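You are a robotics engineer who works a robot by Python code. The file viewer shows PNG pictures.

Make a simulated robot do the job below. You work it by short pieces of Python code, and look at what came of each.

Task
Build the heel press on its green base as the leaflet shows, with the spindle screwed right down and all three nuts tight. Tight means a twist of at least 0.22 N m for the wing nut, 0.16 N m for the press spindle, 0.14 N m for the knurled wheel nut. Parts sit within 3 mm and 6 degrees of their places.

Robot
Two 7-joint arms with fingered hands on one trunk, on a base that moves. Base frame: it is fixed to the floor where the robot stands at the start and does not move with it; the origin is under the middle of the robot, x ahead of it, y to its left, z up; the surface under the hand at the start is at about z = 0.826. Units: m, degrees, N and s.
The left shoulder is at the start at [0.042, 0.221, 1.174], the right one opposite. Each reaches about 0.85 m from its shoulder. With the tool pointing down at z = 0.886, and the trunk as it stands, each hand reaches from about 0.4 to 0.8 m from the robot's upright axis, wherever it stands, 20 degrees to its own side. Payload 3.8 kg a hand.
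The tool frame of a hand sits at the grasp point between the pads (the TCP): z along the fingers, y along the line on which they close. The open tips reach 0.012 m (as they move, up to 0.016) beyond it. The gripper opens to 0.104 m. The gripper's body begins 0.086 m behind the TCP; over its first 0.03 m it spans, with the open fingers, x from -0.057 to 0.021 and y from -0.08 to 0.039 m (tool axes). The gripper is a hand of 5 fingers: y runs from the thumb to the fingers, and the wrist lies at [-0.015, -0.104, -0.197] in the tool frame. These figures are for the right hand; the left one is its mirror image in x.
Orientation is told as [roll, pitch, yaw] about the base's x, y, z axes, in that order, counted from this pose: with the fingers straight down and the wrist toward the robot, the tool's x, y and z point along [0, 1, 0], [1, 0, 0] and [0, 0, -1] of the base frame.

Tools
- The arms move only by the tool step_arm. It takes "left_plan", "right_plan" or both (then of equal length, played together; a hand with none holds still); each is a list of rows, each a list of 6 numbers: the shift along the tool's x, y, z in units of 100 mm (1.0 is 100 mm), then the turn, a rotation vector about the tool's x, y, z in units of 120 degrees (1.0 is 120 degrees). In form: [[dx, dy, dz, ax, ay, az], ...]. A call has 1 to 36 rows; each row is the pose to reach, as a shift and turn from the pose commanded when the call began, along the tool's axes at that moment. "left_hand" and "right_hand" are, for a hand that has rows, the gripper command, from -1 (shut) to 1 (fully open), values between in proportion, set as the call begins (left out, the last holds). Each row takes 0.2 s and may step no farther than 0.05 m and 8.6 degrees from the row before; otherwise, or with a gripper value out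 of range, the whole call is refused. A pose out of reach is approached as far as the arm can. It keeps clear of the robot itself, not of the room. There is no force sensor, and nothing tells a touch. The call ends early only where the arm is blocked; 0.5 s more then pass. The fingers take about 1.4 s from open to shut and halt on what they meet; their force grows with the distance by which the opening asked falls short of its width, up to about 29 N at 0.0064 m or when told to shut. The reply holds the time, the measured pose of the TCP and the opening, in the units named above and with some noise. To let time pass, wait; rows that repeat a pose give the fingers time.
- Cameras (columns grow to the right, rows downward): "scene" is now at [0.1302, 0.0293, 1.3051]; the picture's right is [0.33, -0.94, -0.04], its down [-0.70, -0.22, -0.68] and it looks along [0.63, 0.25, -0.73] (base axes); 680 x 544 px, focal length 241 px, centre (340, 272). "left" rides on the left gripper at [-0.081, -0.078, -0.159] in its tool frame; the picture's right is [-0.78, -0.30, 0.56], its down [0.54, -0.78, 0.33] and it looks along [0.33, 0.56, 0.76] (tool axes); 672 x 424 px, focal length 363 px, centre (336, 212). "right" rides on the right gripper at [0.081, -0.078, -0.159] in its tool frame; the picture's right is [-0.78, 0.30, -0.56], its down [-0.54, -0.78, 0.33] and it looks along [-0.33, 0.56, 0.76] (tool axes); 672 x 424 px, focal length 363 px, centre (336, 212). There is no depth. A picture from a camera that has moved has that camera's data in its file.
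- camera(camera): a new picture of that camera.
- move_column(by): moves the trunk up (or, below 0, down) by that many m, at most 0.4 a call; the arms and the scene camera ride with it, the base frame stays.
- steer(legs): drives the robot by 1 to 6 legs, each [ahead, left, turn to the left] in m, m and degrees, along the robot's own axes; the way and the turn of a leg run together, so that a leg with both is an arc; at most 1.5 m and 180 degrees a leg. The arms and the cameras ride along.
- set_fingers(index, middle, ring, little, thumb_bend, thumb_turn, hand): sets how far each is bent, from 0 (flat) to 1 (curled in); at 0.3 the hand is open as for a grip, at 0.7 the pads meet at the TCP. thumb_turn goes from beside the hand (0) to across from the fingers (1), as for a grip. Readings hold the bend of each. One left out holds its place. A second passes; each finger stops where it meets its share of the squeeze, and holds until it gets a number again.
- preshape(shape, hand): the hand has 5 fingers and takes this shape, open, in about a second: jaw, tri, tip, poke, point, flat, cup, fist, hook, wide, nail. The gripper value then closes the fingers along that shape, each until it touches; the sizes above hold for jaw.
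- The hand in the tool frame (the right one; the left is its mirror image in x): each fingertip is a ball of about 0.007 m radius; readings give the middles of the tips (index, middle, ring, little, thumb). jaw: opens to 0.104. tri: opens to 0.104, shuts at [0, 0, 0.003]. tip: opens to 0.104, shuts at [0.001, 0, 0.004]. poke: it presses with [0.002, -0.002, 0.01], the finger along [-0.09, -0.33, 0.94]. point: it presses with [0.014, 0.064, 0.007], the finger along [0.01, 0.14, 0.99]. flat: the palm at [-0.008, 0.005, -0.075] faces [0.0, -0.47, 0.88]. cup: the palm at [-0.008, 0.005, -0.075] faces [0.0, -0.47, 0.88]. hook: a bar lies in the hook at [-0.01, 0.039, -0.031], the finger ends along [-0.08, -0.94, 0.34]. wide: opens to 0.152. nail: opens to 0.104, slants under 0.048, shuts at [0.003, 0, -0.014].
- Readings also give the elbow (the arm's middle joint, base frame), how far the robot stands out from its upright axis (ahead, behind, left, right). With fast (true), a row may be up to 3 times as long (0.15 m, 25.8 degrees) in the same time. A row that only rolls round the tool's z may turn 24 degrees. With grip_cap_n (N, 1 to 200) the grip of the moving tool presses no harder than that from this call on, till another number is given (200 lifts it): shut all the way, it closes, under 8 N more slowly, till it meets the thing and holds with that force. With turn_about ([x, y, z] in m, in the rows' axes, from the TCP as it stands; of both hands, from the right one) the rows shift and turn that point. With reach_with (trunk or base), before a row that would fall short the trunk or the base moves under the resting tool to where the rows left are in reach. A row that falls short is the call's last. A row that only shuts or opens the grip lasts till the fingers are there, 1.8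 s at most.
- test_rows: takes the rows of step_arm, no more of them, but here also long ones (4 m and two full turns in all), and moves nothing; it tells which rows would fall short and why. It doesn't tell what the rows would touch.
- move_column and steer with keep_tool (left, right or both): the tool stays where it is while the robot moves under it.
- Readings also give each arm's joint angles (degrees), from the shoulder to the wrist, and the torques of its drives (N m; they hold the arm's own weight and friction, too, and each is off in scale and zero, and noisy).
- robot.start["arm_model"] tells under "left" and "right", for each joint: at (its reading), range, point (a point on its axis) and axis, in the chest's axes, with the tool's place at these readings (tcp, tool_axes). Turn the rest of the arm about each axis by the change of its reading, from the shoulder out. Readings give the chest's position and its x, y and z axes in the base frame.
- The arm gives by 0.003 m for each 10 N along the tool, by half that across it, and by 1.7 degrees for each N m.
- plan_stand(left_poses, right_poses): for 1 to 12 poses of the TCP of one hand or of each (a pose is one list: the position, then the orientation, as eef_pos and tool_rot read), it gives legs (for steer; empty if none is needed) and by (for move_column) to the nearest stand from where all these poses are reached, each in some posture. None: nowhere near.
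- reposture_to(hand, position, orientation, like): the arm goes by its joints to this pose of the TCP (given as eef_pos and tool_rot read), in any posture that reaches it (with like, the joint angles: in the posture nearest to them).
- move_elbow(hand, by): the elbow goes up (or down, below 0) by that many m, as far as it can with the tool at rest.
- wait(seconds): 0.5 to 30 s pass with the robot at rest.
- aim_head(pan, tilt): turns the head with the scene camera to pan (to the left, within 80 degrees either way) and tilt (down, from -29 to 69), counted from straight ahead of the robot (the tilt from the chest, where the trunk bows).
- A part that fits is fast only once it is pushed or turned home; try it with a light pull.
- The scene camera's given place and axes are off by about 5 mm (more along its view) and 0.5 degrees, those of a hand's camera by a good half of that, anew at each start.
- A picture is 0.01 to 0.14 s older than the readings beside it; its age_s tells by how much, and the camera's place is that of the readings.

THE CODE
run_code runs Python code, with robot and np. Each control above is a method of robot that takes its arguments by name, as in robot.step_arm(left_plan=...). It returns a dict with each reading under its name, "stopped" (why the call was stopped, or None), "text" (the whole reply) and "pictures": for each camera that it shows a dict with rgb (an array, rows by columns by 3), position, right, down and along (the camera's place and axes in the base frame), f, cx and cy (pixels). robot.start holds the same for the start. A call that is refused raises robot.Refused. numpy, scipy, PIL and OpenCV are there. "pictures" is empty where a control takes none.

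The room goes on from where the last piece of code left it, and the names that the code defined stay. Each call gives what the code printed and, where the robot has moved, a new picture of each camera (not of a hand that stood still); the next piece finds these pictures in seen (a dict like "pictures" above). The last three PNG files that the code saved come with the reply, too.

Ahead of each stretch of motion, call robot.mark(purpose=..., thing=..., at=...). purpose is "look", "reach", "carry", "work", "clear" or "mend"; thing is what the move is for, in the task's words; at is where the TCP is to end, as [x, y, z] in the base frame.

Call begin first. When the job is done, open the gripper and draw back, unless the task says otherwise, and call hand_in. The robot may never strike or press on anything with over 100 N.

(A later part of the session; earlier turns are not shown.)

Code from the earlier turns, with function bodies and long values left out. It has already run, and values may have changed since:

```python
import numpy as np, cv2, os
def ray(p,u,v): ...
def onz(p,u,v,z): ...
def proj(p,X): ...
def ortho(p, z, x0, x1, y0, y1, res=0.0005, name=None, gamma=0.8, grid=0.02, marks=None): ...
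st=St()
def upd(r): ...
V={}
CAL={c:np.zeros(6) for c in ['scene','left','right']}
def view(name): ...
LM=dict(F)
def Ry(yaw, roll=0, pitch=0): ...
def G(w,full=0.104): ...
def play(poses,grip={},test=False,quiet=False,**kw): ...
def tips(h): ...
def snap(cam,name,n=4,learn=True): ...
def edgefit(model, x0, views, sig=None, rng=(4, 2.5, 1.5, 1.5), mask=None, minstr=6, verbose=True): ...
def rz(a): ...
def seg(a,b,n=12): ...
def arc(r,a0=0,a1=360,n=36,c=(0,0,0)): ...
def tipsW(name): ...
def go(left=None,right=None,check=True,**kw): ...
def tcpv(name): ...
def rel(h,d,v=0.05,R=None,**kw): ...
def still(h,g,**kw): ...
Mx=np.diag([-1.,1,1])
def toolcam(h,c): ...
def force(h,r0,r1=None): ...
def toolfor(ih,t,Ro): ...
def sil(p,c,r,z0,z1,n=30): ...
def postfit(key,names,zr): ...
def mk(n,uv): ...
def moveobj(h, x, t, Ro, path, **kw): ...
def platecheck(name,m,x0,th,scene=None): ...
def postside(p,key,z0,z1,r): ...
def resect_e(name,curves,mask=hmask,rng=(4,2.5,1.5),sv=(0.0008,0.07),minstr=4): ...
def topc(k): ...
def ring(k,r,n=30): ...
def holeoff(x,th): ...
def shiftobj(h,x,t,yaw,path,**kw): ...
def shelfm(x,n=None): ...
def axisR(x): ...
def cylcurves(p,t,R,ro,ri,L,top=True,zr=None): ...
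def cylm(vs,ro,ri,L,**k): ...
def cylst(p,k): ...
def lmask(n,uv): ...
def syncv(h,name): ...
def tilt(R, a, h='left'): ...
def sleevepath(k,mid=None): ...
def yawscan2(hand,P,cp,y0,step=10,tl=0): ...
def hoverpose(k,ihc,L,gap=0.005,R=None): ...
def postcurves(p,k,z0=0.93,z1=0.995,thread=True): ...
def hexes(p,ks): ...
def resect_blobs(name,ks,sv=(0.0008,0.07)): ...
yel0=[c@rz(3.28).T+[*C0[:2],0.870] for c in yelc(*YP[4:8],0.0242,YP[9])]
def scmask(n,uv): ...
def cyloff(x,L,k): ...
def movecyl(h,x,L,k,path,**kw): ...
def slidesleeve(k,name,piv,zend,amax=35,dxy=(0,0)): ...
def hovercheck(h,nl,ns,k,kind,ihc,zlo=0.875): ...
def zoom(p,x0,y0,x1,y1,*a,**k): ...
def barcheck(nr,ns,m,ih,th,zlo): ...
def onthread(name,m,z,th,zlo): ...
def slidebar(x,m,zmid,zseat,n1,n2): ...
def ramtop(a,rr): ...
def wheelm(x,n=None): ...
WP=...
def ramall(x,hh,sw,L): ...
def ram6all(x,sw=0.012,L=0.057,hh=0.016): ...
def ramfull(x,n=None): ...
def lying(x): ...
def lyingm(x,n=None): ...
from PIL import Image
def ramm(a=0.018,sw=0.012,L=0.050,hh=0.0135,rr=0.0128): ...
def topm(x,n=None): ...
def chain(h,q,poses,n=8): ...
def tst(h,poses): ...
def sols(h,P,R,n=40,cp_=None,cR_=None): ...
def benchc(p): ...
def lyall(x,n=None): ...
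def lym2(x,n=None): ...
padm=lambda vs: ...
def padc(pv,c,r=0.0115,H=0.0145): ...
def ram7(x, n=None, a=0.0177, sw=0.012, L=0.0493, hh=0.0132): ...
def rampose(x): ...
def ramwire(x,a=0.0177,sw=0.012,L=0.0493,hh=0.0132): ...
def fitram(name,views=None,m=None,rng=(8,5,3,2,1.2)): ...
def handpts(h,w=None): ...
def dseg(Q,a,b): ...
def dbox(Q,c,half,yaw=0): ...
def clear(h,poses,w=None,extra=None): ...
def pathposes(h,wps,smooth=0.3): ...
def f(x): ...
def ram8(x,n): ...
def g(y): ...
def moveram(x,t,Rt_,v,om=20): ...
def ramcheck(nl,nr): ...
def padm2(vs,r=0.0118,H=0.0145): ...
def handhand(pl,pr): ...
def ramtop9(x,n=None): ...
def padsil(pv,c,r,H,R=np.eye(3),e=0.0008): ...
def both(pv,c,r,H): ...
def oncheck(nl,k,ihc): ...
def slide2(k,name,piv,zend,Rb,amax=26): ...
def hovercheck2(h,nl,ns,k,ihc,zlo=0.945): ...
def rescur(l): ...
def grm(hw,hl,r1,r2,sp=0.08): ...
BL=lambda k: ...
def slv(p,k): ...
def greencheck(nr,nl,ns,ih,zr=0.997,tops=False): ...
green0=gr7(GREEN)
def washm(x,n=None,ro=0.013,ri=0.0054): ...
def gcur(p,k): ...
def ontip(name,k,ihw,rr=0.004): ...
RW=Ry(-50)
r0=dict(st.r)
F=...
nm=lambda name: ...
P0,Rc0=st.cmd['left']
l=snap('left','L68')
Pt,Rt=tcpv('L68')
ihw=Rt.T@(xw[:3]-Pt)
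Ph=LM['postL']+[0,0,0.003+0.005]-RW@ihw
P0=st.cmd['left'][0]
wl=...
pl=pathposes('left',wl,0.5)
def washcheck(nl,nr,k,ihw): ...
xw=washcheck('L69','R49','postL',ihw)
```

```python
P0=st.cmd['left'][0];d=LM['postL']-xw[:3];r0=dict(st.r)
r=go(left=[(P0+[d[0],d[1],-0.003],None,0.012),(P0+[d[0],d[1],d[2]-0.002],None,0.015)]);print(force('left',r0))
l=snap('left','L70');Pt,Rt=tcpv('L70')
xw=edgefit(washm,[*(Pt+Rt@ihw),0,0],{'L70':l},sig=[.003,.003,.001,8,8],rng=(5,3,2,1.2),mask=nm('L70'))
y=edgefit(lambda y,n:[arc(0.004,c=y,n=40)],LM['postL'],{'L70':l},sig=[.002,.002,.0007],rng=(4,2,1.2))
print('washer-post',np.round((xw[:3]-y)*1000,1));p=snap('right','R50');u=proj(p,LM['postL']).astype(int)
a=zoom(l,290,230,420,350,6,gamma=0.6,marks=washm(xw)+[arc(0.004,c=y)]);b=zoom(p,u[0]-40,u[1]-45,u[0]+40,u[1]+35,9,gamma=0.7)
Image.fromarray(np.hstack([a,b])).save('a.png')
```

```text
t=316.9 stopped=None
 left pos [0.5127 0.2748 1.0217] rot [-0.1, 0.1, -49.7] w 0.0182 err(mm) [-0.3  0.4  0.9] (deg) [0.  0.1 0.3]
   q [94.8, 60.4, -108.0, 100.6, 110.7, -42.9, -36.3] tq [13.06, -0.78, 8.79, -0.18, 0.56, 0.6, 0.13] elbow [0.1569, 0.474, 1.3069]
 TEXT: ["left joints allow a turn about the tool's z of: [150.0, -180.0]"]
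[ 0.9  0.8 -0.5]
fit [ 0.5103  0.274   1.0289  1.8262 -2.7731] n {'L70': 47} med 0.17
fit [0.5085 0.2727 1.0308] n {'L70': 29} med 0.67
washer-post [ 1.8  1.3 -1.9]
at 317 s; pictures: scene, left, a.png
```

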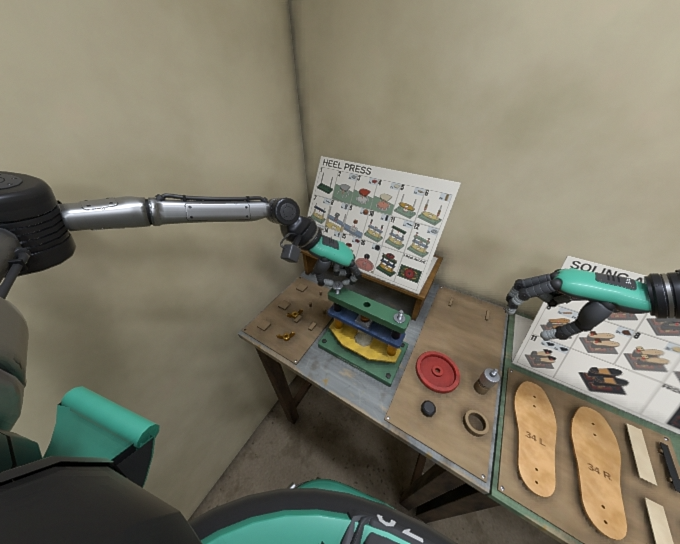

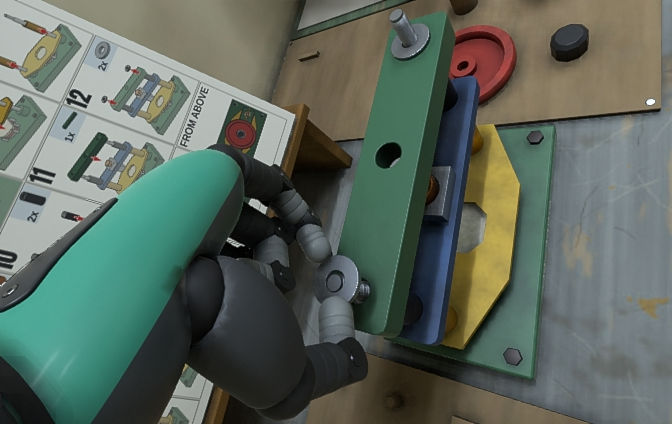

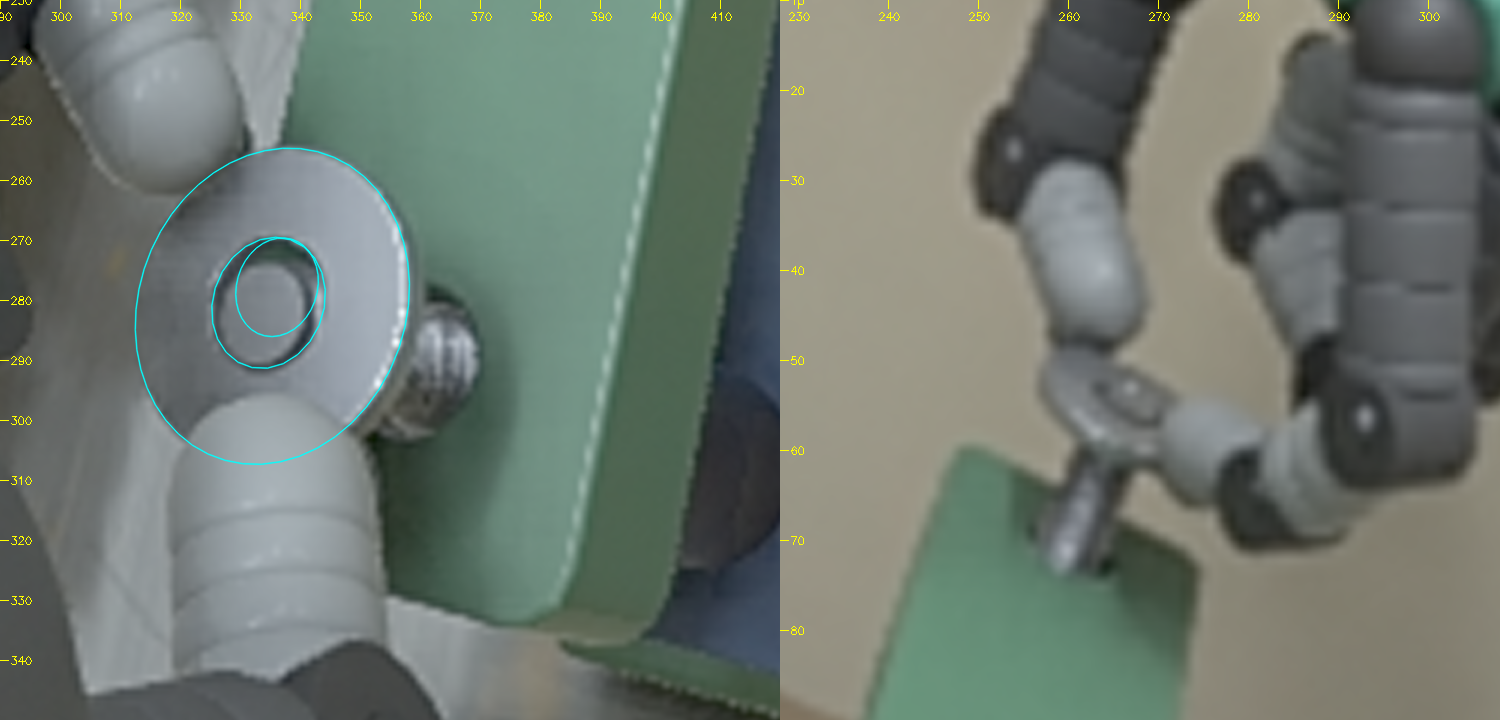

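```python
P0,Rc0=st.cmd['left'];d=-Rc0[:,1]*0.0006
r=go(left=[(P0+d+[0,0,-0.002],None,0.012),(P0+d+[0,0,-0.0145],None,0.025)],quiet=True);print(force('left',r0))
robot.mark(purpose='clear',thing='washer',at=[0.509,0.275,1.05])
r=still('left',G(0.04),quiet=True)
l=snap('left','L71');zoom(l,290,230,420,350,7,'a.png',gamma=0.6)
```

```text
[2.5 0.9 0.5]
at 320 s; pictures: scene, left, a.png
```

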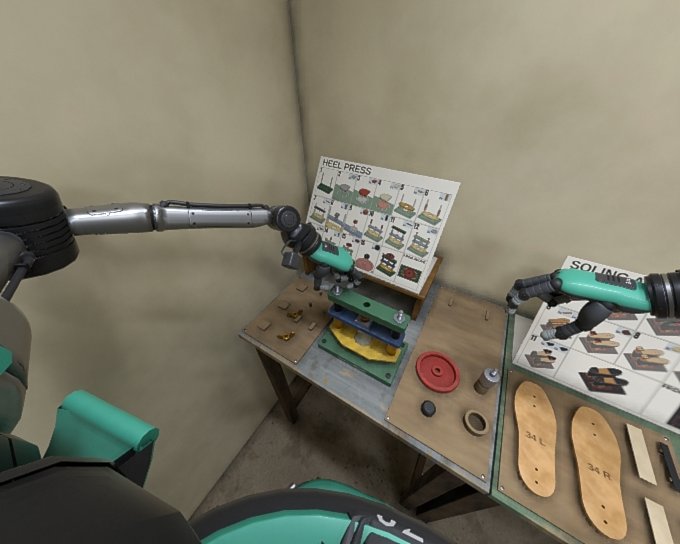

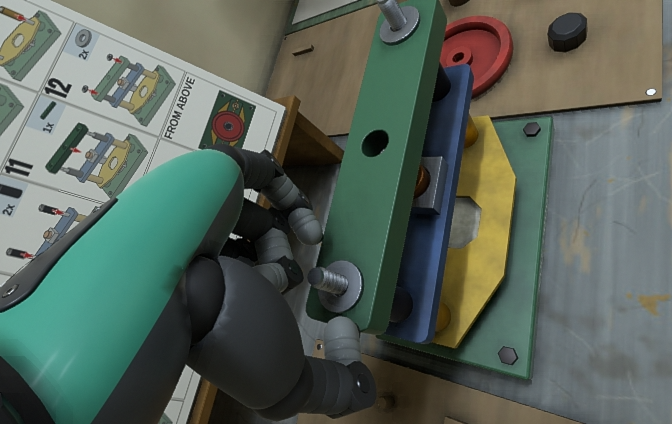

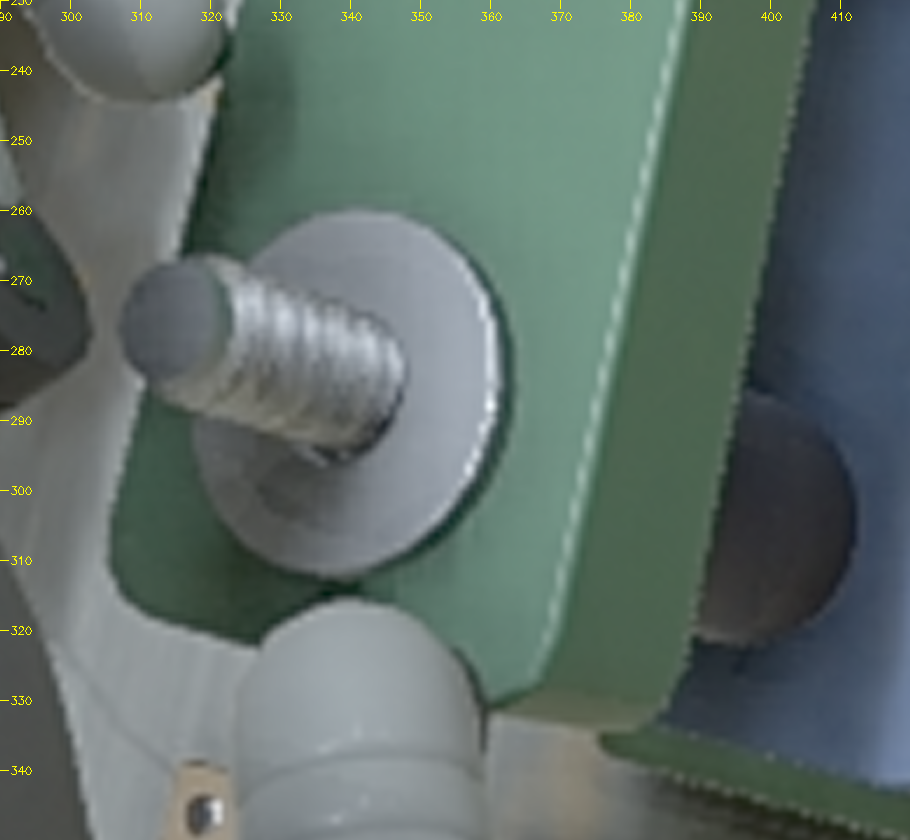

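```python
a=zoom(view('L34'),0,160,100,250,7,gamma=0.7);b=zoom(view('L34'),20,80,130,170,7,gamma=0.7)
Image.fromarray(np.hstack([a,b])).save('a.png')
a=zoom(view('L59'),435,280,615,410,4.5,gamma=0.7);b=zoom(view('R35'),50,65,150,152,6.73,gamma=0.7)
H=min(a.shape[0],b.shape[0]);Image.fromarray(np.hstack([a[:H],b[:H]])).save('b.png')
a=ortho(view('L57'),0.839,0.37,0.53,0.35,0.47,res=0.0002,gamma=0.7,grid=0.02);b=ortho(view('L32'),0.839,0.37,0.53,0.35,0.47,res=0.0002,gamma=0.7,grid=0.02)
Image.fromarray(np.hstack([a,b])).save('c.png')
```

```text
at 320 s; pictures: a.png, b.png, c.png
```

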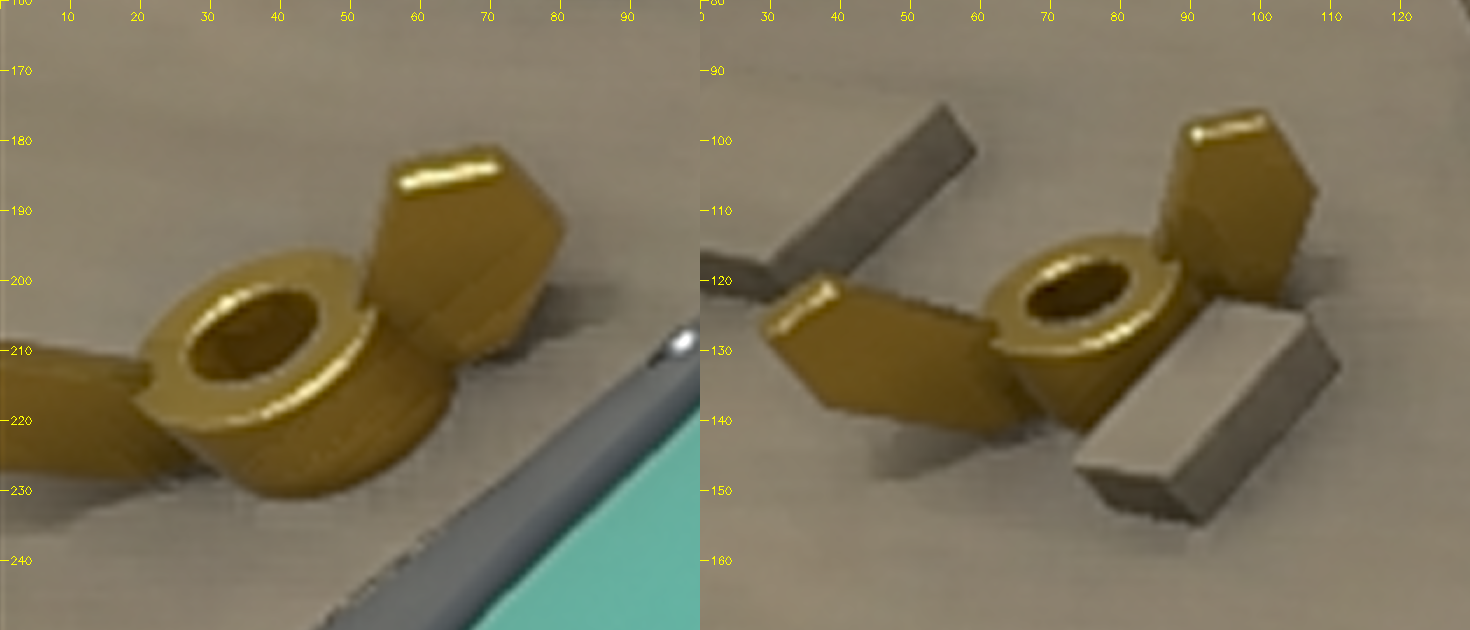

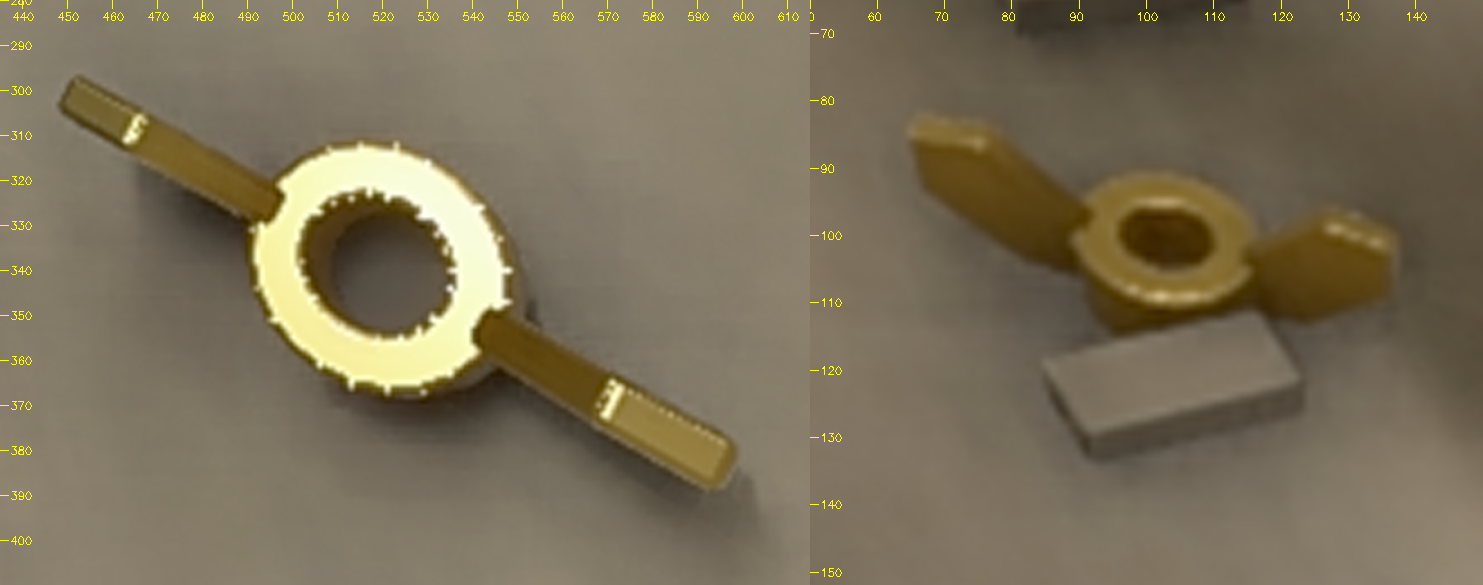

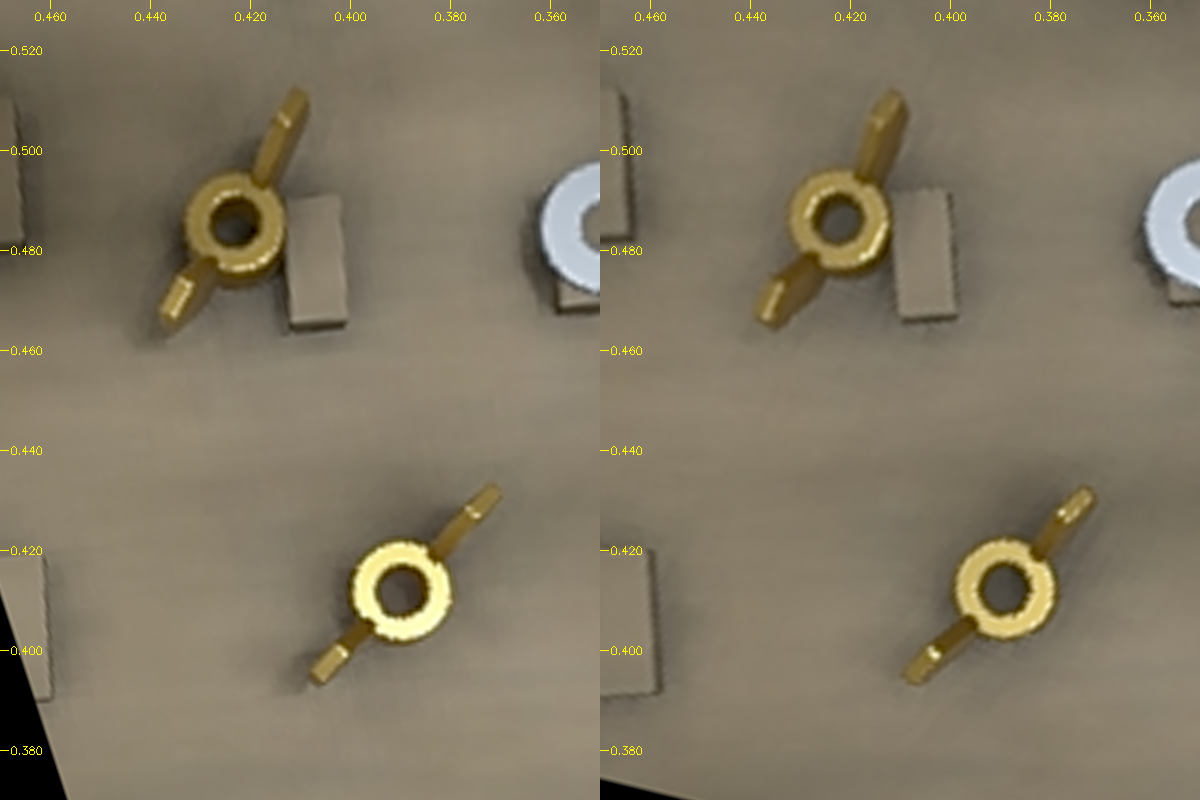

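```python
def hubm(x,n=None): return [arc(x[3],c=x[:3],n=40),arc(x[4],c=x[:3],n=24)]
vs={n:view(n) for n in ['L33','L57','L55','R35']}
h1=edgefit(hubm,[0.4856,0.4225,0.839,0.01,0.0053],vs,sig=[.002,.002,.002,.001,.001],rng=(3,2,1.2),mask=lmask)
vs={n:view(n) for n in ['L57','L55','R35','L59','L58']}
h2=edgefit(hubm,[0.412,0.3895,0.839,0.01,0.0053],vs,sig=[.002,.002,.002,.001,.001],rng=(3,2,1.2),mask=lmask)
l=view('L34')
def onplane(p,u,v,c,hd):
    n=np.array([-np.sin(np.radians(hd)),np.cos(np.radians(hd)),0]);o,d=ray(p,u,v);X=o+d*((c-o)@n)/(d@n);e=np.array([n[1],-n[0],0]);return np.round([(X-c)@e*1000,(X-c)[2]*1000],1)
c2=onz(l,36.5,208.5,h2[2]);c1=onz(l,74.5,121.5,h1[2]);print(c2,c1)
for uv in [(53,203),(58,186),(71,184),(81,193),(73,209),(65,212)]: print(onplane(l,*uv,c2,-42))
print()
for uv in [(87,118),(91,99),(101,97),(108,107),(103,121),(40,121),(30,127),(38,138),(62,141)]: print(onplane(l,*uv,c1,-27))
# wing headings from the top views
for n in ['L59','L58']:
    v=view(n)
a=onz(view('L59'),450,300.5,0.849);b=onz(view('L59'),596,383.5,0.849);print(a,b,np.degrees(np.arctan2(*(a-b)[[1,0]])),np.linalg.norm(a-b))
v=view('L66');print([np.round(onz(v,*uv,0.835),4) for uv in [(519,297),(609,310),(606,349),(516,334)]])
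```

```text
fit [0.4856 0.423  0.839  0.0098 0.0053] n {'L33': 51, 'L57': 61, 'L55': 62, 'R35': 62} med 0.28
fit [0.4119 0.3896 0.8385 0.0096 0.0055] n {'L57': 63, 'L55': 63, 'R35': 44, 'L59': 14, 'L58': 17} med 0.30
[0.41031996 0.38818179 0.83850056] [0.48403452 0.42082909 0.83903143]
[ 9.  -0.6]
[18.2 10.2]
[24.5  8.2]
[25.2 -1.2]
[ 14.8 -11.1]
[ 10. -11.]

[ 8.4 -1.9]
[18.3  9.9]
[25.   8.1]
[25.4 -1.4]
[16.7 -9.8]
[-17.5  11.3]
[-24.8  10.5]
[-25.7   0.9]
[-15.   -9.3]
[0.43137731 0.37340149 0.849     ] [0.39483167 0.40848645 0.849     ] -43.83179003775094 0.05066101954707355
[array([0.4958, 0.3489, 0.835 ]), array([0.4714, 0.3471, 0.835 ]), array([0.471 , 0.3585, 0.835 ]), array([0.4948, 0.3611, 0.835 ])]
at 320 s; pictures: none, as the robot has not moved
```

```python
WG2=np.array([0.4119,0.3896,0.8388]);RN=Ry(46.2);P0=st.cmd['left'][0]
robot.mark(purpose='reach',thing='wing nut',at=[0.412,0.39,0.84])
wl=[(P0+[0,0,0.04],None,0.08),([0.475,0.335,1.045],Ry(-15),0.14,42),([0.425,0.385,0.96],Ry(30),0.14,42),(WG2+[0,0,0.065],RN,0.1)]
pl=pathposes('left',wl);clear('left',pl);clear('left',pl[-1:],w=0.104)
r=go(left=wl)
r=upd(robot.preshape(shape='tri',hand='left'))
r=go(left=[(WG2+[0,0,0.026],None,0.04)],gl=G(0.034));tips('left')
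l=snap('left','L72')
WPOLY=np.array([(0.0095,-0.0005),(0.018,0.0105),(0.025,0.0088),(0.0254,-0.001),(0.016,-0.0098),(0.0102,-0.011)])
def wingm(x,n=None,full=False):
    # x: hub-top centre, heading of the wings, tilts about world x,y
    R=axisR([0,0,0,x[4],x[5]])@rz(x[3]);c=[arc(0.0098,20,160,18),arc(0.0098,200,340,18),arc(0.0054,n=30)]
    cam=R.T@(view(n)['position']-x[:3]) if n else np.array([0,1,0])
    for sg in (1,-1):
        for i,k in ((0,8),(1,6))+(((2,6),(3,6),(4,4)) if full else ()):
            a,b=WPOLY[i],WPOLY[i+1];d=(b-a)/np.linalg.norm(b-a)*0.001
            for yy in (0.0016,-0.0016): c.append(seg([sg*(a+d)[0],yy,(a+d)[1]],[sg*(b-d)[0],yy,(b-d)[1]],k))
    return [q@R.T+x[:3] for q in c]
xn=edgefit(wingm,[*WG2,-43.8,0,0],{'L72':l},sig=[.003,.003,.0015,3,.3,.3],rng=(5,3,2,1.2),mask=lmask)
print(np.round((tipsW('L72')[[0,1,4]]-xn[:3])@rz(xn[3])*1000,1),np.round(tcpv('L72')[0]-st.cmd['left'][0],4))
zoom(l,280,215,440,375,6,'a.png',gamma=0.6,marks=wingm(xn,'L72',True))
```

```text
left clear mm (row,pt) {'postL': (-1, 4, 0), 'postR': (112, 0, 3), 'blue': (59, 0, 20), 'shelf': (137, 0, 6), 'leaflet': (128, 0, 16), 'green': (-6, 0, 0), 'yellow': (117, 16, 20), 'base': (97, 16, 20)}
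left clear mm (row,pt) {'postL': (62, 0, 28), 'postR': (159, 0, 28), 'blue': (104, 0, 23), 'shelf': (182, 0, 2), 'leaflet': (150, 0, 2), 'green': (61, 0, 28), 'yellow': (123, 0, 20), 'base': (97, 0, 20)}
t=323.6 stopped=None
 left pos [0.4118 0.3888 0.9055] rot [0.1, 0.1, 46.4] w 0.0406 err(mm) [-0.1 -0.8  1.7] (deg) [-0.   0.1  0.2]
   q [89.4, 71.3, -124.6, 121.1, 27.0, -65.0, 107.4] tq [9.25, 0.52, 7.13, 0.53, -0.59, -0.19, 0.04] elbow [0.0992, 0.4851, 1.2775]
 TEXT: ["left joints allow a turn about the tool's z of: [50.0, -100.0]"]
t=326.5 stopped=None
 left pos [0.411  0.3895 0.867 ] rot [0.1, -0.1, 46.2] w 0.0350 err(mm) [-0.9 -0.1  2.2] (deg) [0.1 0.  0. ]
   q [79.2, 67.6, -120.3, 115.2, 22.0, -62.3, 111.0] tq [10.63, 2.19, 6.87, 1.27, -0.56, -0.35, 0.01] elbow [0.1123, 0.4825, 1.2609]
 TEXT: ["left joints allow a turn about the tool's z of: [60.0, -100.0]"]
left tri w 0.035 bend [0.57, 0.57, 0.95, 0.96, 0.56, 1.0] tips [[-0.008, 0.0236, 0.004], [0.0087, 0.0238, 0.0035], [0.025, -0.0071, -0.0564], [0.0359, -0.0079, -0.0623], [0.0, -0.0245, 0.0023]]
fit [  0.4129   0.3897   0.8385 -47.2285   0.6197  -0.178 ] n {'L72': 97} med 0.24
[[  6.5  22.2  25. ]
 [-10.2  21.5  25.5]
 [  1.3 -26.2  26.8]] [-0.0004 -0.001   0.0027]
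at 326 s; pictures: scene, left, a.png
```

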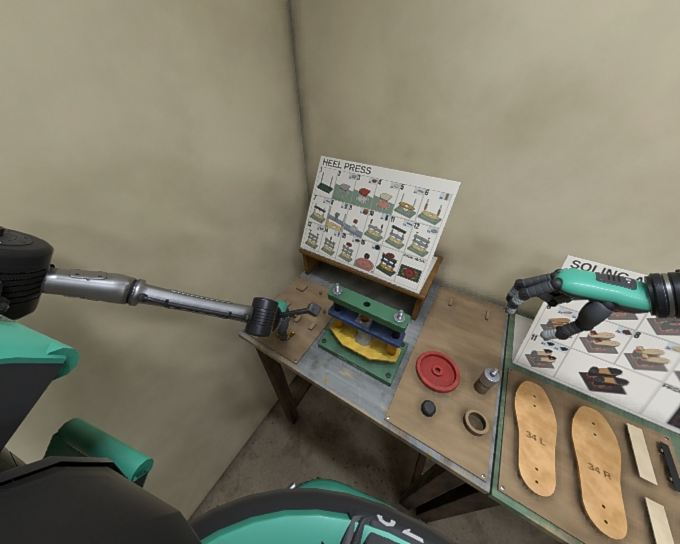

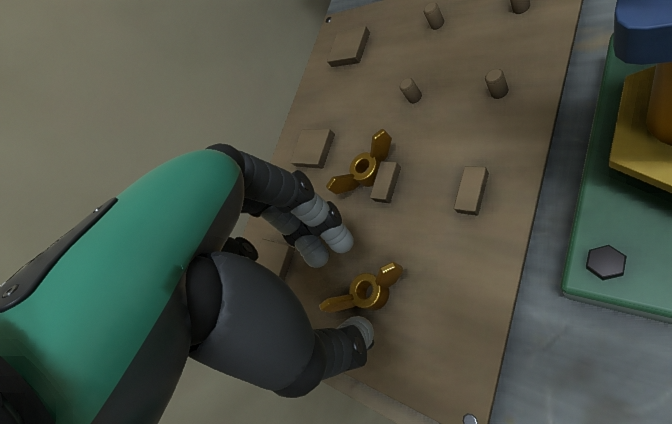

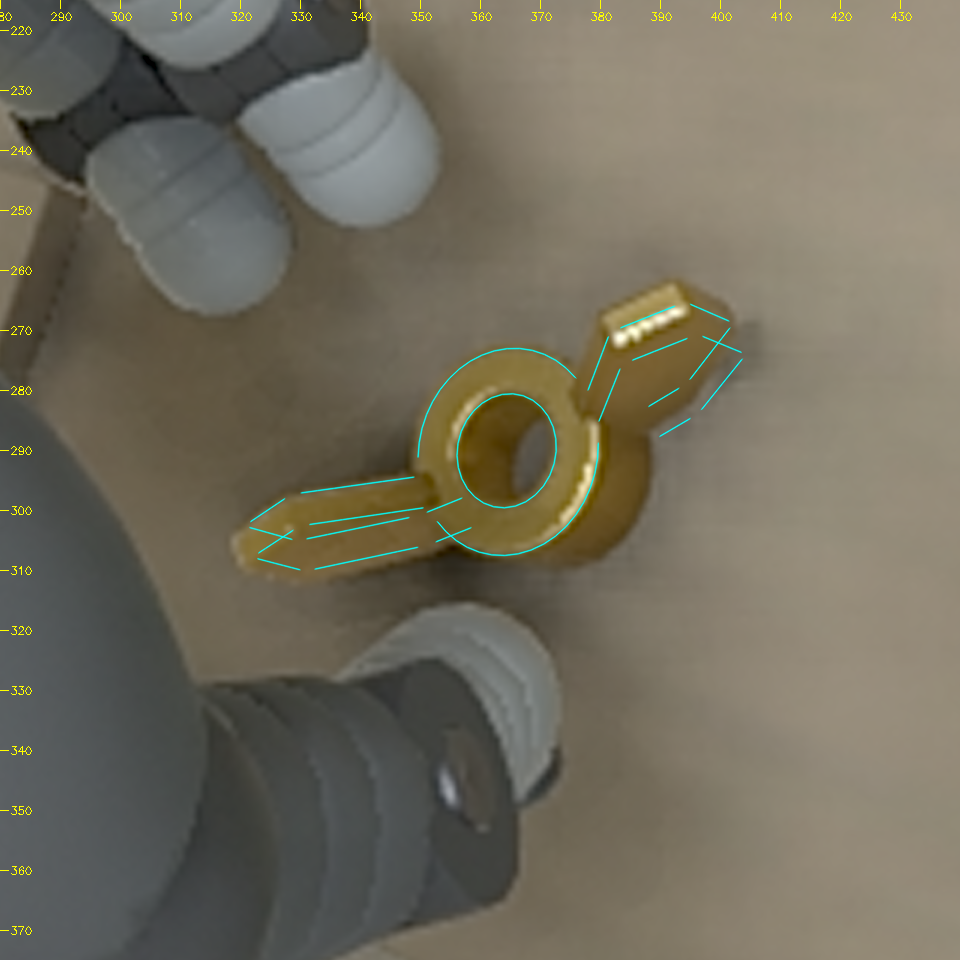

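```python
T=tipsW('L72');mid=0.5*(T[:2].mean(0)+T[4]);d=xn[:3]-mid+RN[:,1]*0.0008;d[2]=xn[2]-0.0038-T[:2,2].mean();print(d)
P0=st.cmd['left'][0];r0=dict(st.r)
r=go(left=[(P0+[d[0],d[1],-0.017],None,0.045),(P0+d,None,0.025)]);print(force('left',r0))
l=snap('left','L73')
def wingm(x,n=None,full=False):
    R=axisR([0,0,0,x[4],x[5]])@rz(x[3]);c=[arc(0.0098,20,160,18),arc(0.0098,200,340,18),arc(0.0054,n=30)]
    cam=R.T@(view(n)['position']-x[:3]) if n else np.array([0,1,0]);sy=np.sign(cam[1])
    for sg in (1,-1):
        for i,k in ((0,8),(1,6),(2,6),(3,6)):
            a,b=WPOLY[i],WPOLY[i+1];d=(b-a)/np.linalg.norm(b-a)*0.001
            nrm=np.array([-sg*d[1],0,d[0]]);m_=np.array([sg*(a[0]+b[0])/2,0,(a[1]+b[1])/2]);vis=nrm@(cam-m_)>0
            for yy in ((0.0017,-0.0017) if full else ((-sy*0.0017,) if vis else (sy*0.0017,))):
                if full or i<3 or not vis: c.append(seg([sg*(a+d)[0],yy,(a+d)[1]],[sg*(b-d)[0],yy,(b-d)[1]],k))
    return [q@R.T+x[:3] for q in c]
xn=edgefit(wingm,[*xn[:3],-43.8,0,0],{'L73':l},sig=[.003,.003,.001,3,.3,.3],rng=(4,2,1.2),mask=lmask)
print(np.round((tipsW('L73')[[0,1,4]]-xn[:3])@rz(xn[3])*1000,1),np.round(tcpv('L73')[0]-st.cmd['left'][0],4))
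zoom(l,270,205,430,365,6,'a.png',gamma=0.6,marks=wingm(xn,'L73'))
```

```text
[ 0.00234556  0.001863   -0.0290542 ]
t=328.1 stopped=None
 left pos [0.4134 0.3929 0.8383] rot [0.0, -0.1, 46.3] w 0.0352 err(mm) [-0.8  1.4  2.6] (deg) [ 0.1 -0.1  0.1]
   q [75.3, 64.3, -120.2, 110.3, 19.3, -60.0, 114.2] tq [9.52, 2.3, 5.49, 1.62, -0.17, 0.2, 0.0] elbow [0.1261, 0.476, 1.2456]
 TEXT: ["left joints allow a turn about the tool's z of: [60.0, -100.0]"]
[-0.5  1.3  4.3]
fit [  0.4118   0.3892   0.8394 -43.5546   0.3046   0.1643] n {'L73': 95} med 0.35
[[  7.1  25.1  -4. ]
 [ -9.6  26.   -4.2]
 [ -0.9 -22.3  -3.2]] [-0.0016 -0.0001  0.0028]
at 328 s; pictures: scene, left, a.png
```

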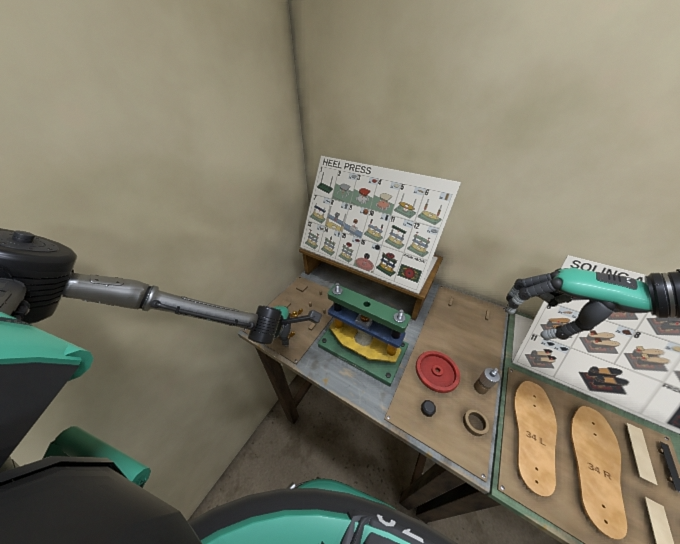

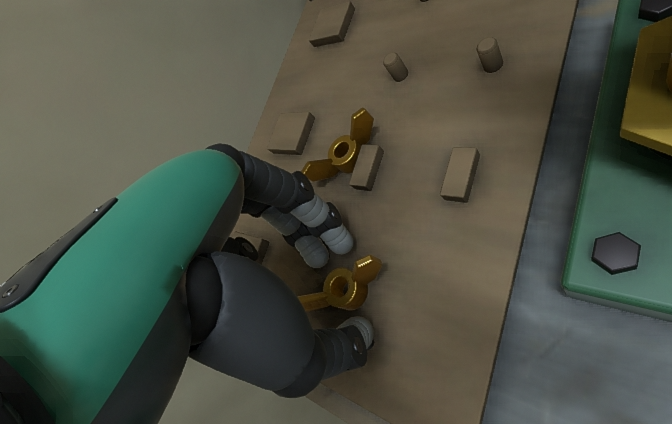

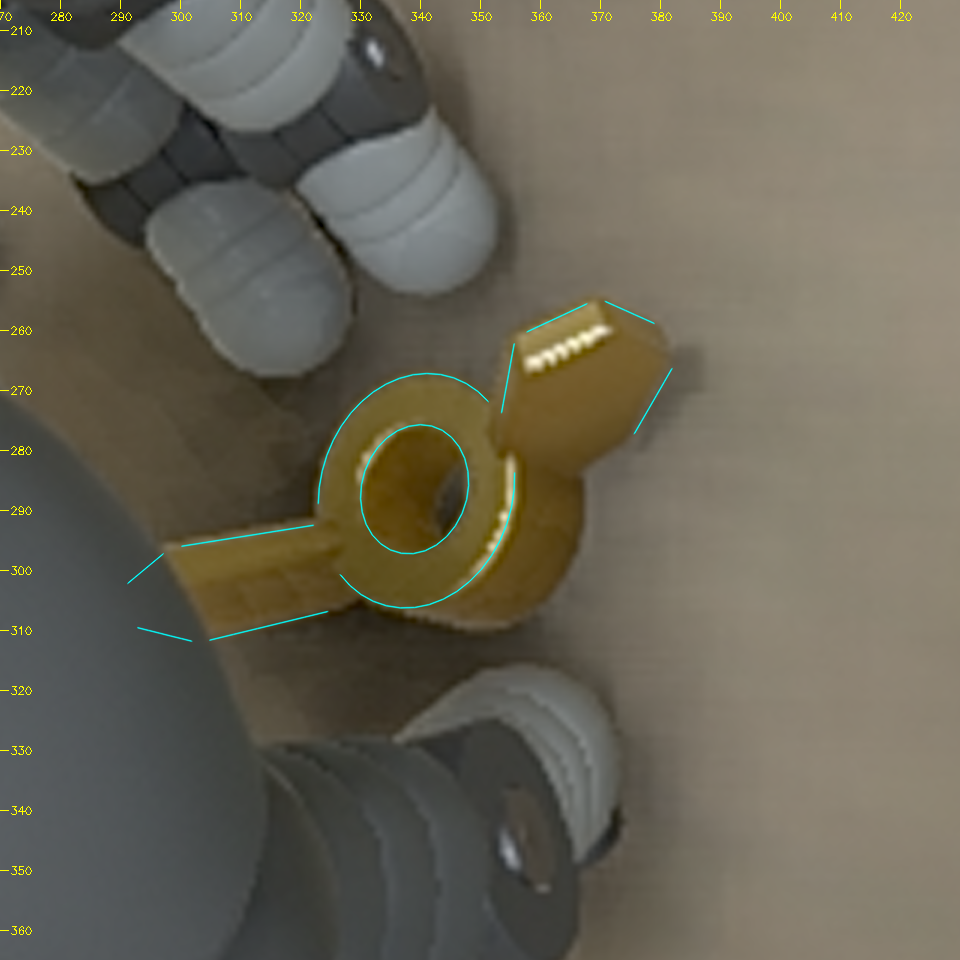

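```python
r=go(left=[(st.cmd['left'][0]+rz(xn[3])@[0.001,-0.0005,0.0005],None,0.02)],gl=-1,grip_cap_n=10,hold=4,quiet=True);tips('left')
Pt,Rt=tcpv('L73');ihn=(np.array([0,-0.002,0.0]),Rt.T@rz(xn[3]))
robot.mark(purpose='carry',thing='wing nut',at=[0.509,0.273,1.04])
P0=st.cmd['left'][0]
r=go(left=[(P0+[0,0,0.012],None,0.04),(P0+[0.005,-0.003,0.06],None,0.09)]);tips('left')
def nutfit(name,ihn,views=None,sig=(.003,.003,.002,6,6,6),rng=(6,4,2,1.2),mask=None):
    Pt,Rt=tcpv(name);R=Rt@ihn[1];hd=np.degrees(np.arctan2(R[1,0],R[0,0]));x0=[*(Pt+Rt@ihn[0]),hd,np.degrees(-R[1,2]),np.degrees(R[0,2])]
    x=edgefit(wingm,x0,views or {name:view(name)},sig=sig,rng=rng,mask=mask or lmask)
    R=axisR([0,0,0,x[4],x[5]])@rz(x[3]);ih=(Rt.T@(x[:3]-Pt),Rt.T@R)
    print('tips in nut frame',np.round((tipsW(name)[[0,1,4]]-x[:3])@R*1000,1).tolist(),'ih',np.round(ih[0]*1000,1));return x,ih
l=snap('left','L74');xn,ihn=nutfit('L74',ihn)
zoom(l,270,205,430,365,6,'a.png',gamma=0.6,marks=wingm(xn,'L74'))
```

```text
left tri w 0.0101 bend [0.69, 0.67, 0.97, 0.99, 0.64, 1.0] tips [[-0.0094, 0.0072, 0.0043], [0.0092, 0.0113, 0.0041], [0.0241, -0.007, -0.0595], [0.0364, -0.0088, -0.0645], [-0.0008, -0.0158, 0.0031]]
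t=331.5 stopped=None
 left pos [0.4197 0.3879 0.8968] rot [0.0, 0.0, 46.2] w 0.0091 err(mm) [0.1 0.5 0.6] (deg) [0. 0. 0.]
   q [84.5, 69.7, -120.1, 118.9, 26.5, -64.8, 107.1] tq [9.94, 1.7, 6.91, 1.33, -0.7, -0.35, 0.1] elbow [0.107, 0.4844, 1.2693]
 TEXT: ["left joints allow a turn about the tool's z of: [50.0, -100.0]"]
left tri w 0.0091 bend [0.68, 0.66, 1.0, 1.0, 0.63, 1.0] tips [[-0.0094, 0.0072, 0.0043], [0.0084, 0.0119, 0.0039], [0.025, -0.0047, -0.0642], [0.0369, -0.0059, -0.0698], [-0.0003, -0.0166, 0.0032]]
fit [  0.4152   0.3893   0.8928 -47.225   -5.0487   5.6355] n {'L74': 48} med 0.24
tips in nut frame [[12.6, 9.2, -0.5], [-5.4, 12.8, 0.3], [4.9, -15.0, -2.6]] ih [ 3.7 -1.1  2.5]
at 331 s; pictures: scene, left, a.png
```

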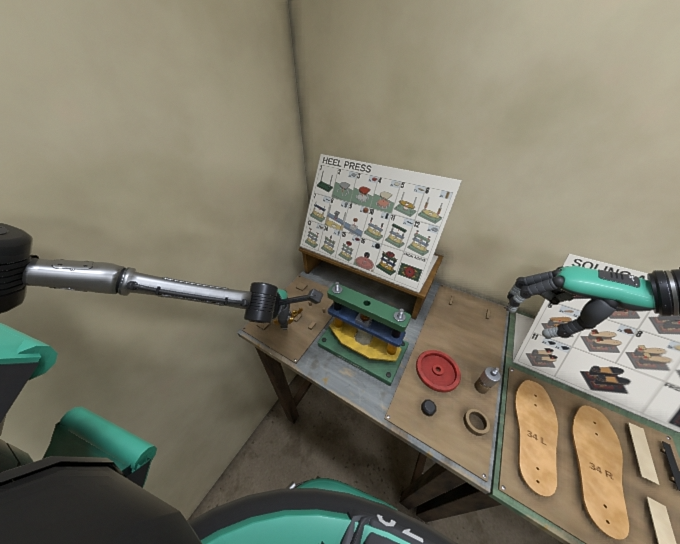

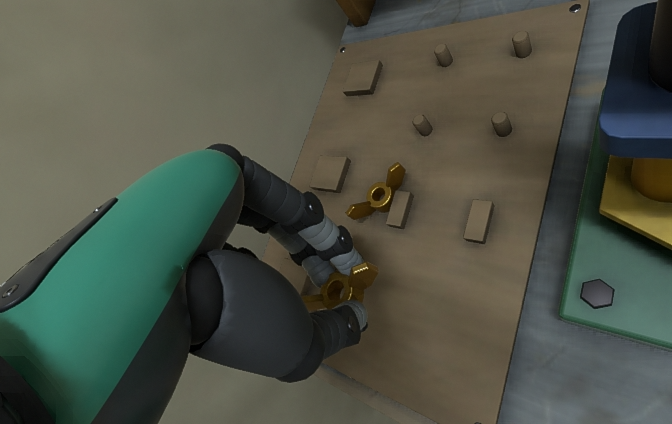

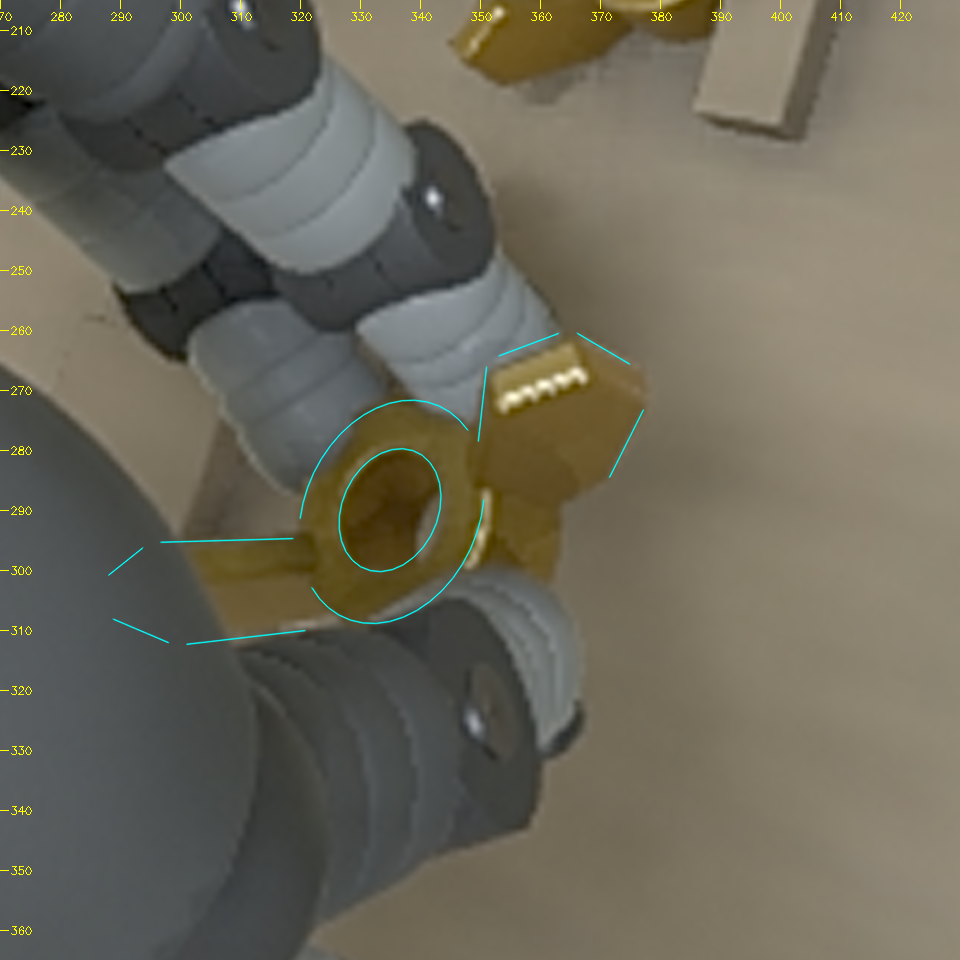

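```python
def tmask(n,uv):
    if V[n]['cam']=='scene': return np.ones(len(uv),bool)
    u,v=uv[:,0],uv[:,1];T=V[n]['tips'].copy()
    if V[n]['cam']=='right': u=671-u;v=v+5;T=T@Mx
    tp=proj(toolcam('left',CAL['left']),T[4]);m=np.zeros((424,672),np.uint8)
    cv2.fillPoly(m,[np.array([(0,290),(115,195),(200,143),(240,143),(250,200),(262,255),(285,270),(303,292),(314,320),(318,345),(315,424),(0,424)],np.int32)],1)
    cv2.line(m,(int(tp[0]),int(tp[1])),(305,335),1,40)
    return m[np.clip(v.astype(int),0,423),np.clip(u.astype(int),0,671)]==0
wing0=wingm
def wingm(x,n=None,full=False):
    c=wing0(x,n,full)
    if n:
        R=axisR([0,0,0,x[4],x[5]])@rz(x[3]);cam=R.T@(view(n)['position']-x[:3]);az=np.degrees(np.arctan2(cam[1],cam[0]));el=np.arctan2(np.hypot(cam[0],cam[1]),cam[2])
        sh=0.012*np.tan(el)
        if sh<0.0095 and V[n]['cam']!='scene':
            h=np.degrees(np.arccos(sh/2/0.0053))-12;c.append(arc(0.0053,az+180-h,az+180+h,10,c=(0,0,-0.012))@R.T+x[:3])
        c.append(arc(0.0102,az-5,az+40,8,c=(0,0,-0.0118))@R.T+x[:3]) if False else None
    return c
xn0=edgefit(wingm,[0.4118,0.3892,0.8394,-43.6,0,0],{'L73':view('L73')},sig=[.003,.003,.002,6,6,6],rng=(3,2,1.2),mask=tmask)
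ihn=(np.array([0.001,-0.003,0.0]),tcpv('L73')[1].T@rz(-43.6))
xn,ihn=nutfit('L74',ihn,mask=tmask,sig=(.003,.003,.001,6,6,6))
a=zoom(view('L73'),290,235,400,335,7,gamma=0.6,marks=wingm(xn0,'L73'));b=zoom(l,290,235,400,335,7,gamma=0.6,marks=wingm(xn,'L74'))
Image.fromarray(np.hstack([a,b])).save('a.png')
```

```text
fit [  0.4118   0.3889   0.8396 -43.006    0.9515  -1.6619] n {'L73': 97} med 0.31
Traceback (most recent call last):
  File "code164", line 8, in nutfit
    x=edgefit(wingm,x0,views or {name:view(name)},sig=sig,rng=rng,mask=mask or lmask)
  File "code13", line 36, in edgefit
    sol=least_squares(lambda x:np.r_[f(x),np.repeat((x-x0)/sig/3,9)],x,loss='cauchy',f_scale=1.5,x_scale=np.minimum(sig,1e-3 if False else sig));x=sol.x
  File "code13", line 36, in <lambda>
    sol=least_squares(lambda x:np.r_[f(x),np.repeat((x-x0)/sig/3,9)],x,loss='cauchy',f_scale=1.5,x_scale=np.minimum(sig,1e-3 if False else sig));x=sol.x
                                     ~^^^
  File "code13", line 34, in f
    q,nn,ok=data[n];uv=np.concatenate([proj(p,c) for c in model(x,n)]);o.append((((uv-q)*nn).sum(1))[ok]/0.4)
                                                                                   ~~^~
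ValueError: operands could not be broadcast together with shapes (112,2) (128,2)
at 331 s; pictures: none, as the robot has not moved
```

```python
def nutR(x): return axisR([0,0,0,x[4],x[5]])@rz(x[3])
def wingc(xr,n):
    R=nutR(xr);c=[arc(0.0098,20,160,18),arc(0.0098,200,340,18),arc(0.0054,n=30)]
    cam=R.T@(view(n)['position']-np.array(xr[:3]));sy=np.sign(cam[1])
    for sg in (1,-1):
        for i,k in ((0,8),(1,6),(2,6),(3,6)):
            a,b=WPOLY[i],WPOLY[i+1];d=(b-a)/np.linalg.norm(b-a)*0.001
            nrm=np.array([-sg*d[1],0,d[0]]);m_=np.array([sg*(a[0]+b[0])/2,0,(a[1]+b[1])/2]);vis=nrm@(cam-m_)>0
            yy=-sy*0.0017 if vis else sy*0.0017
            if i<3 or not vis: c.append(seg([sg*(a+d)[0],yy,(a+d)[1]],[sg*(b-d)[0],yy,(b-d)[1]],k))
    az=np.degrees(np.arctan2(cam[1],cam[0]));sh=0.012*np.hypot(cam[0],cam[1])/max(cam[2],1e-3)
    if sh<0.0095 and V[n]['cam']!='scene' and st.seethru:
        h=np.degrees(np.arccos(sh/2/0.0053))-12;c.append(arc(0.0053,az+180-h,az+180+h,10,c=(0,0,-0.012)))
    return c
st.seethru=True
def wingM(xr,names):
    cs={n:wingc(xr,n) for n in names}
    return lambda x,n:[q@nutR(x).T+np.array(x[:3]) for q in cs[n]]
def nutfit(name,ihn,others=(),sig=(.003,.003,.001,6,6,6),rng=(6,4,2,1.2),mask=None):
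    Pt,Rt=tcpv(name);R=Rt@ihn[1];hd=np.degrees(np.arctan2(R[1,0],R[0,0]));x=np.array([*(Pt+Rt@ihn[0]),hd,np.degrees(-R[1,2]),np.degrees(R[0,2])])
    names=[name,*others];m=wingM(x,names)
    x=edgefit(m,x,{n:view(n) for n in names},sig=sig,rng=rng,mask=mask or tmask)
    R=nutR(x);ih=(Rt.T@(x[:3]-Pt),Rt.T@R)
    print('tips in nut frame',np.round((tipsW(name)[[0,1,4]]-x[:3])@R*1000,1).tolist(),'ih',np.round(ih[0]*1000,1));return x,ih,m
ihn=(np.array([0.001,-0.003,0.0]),tcpv('L73')[1].T@rz(-43.6))
xn,ihn,m=nutfit('L74',ihn)
zoom(l,290,235,400,335,9,'a.png',gamma=0.6,marks=m(xn,'L74'))
```

```text
fit [  0.4151   0.3885   0.8937 -48.2163  -2.2651  -0.3289] n {'L74': 86} med 0.32
tips in nut frame [[11.8, 9.9, -2.8], [-6.3, 13.2, -1.7], [4.6, -14.5, -2.0]] ih [ 3.2 -1.7  1.6]
at 331 s; pictures: a.png
```

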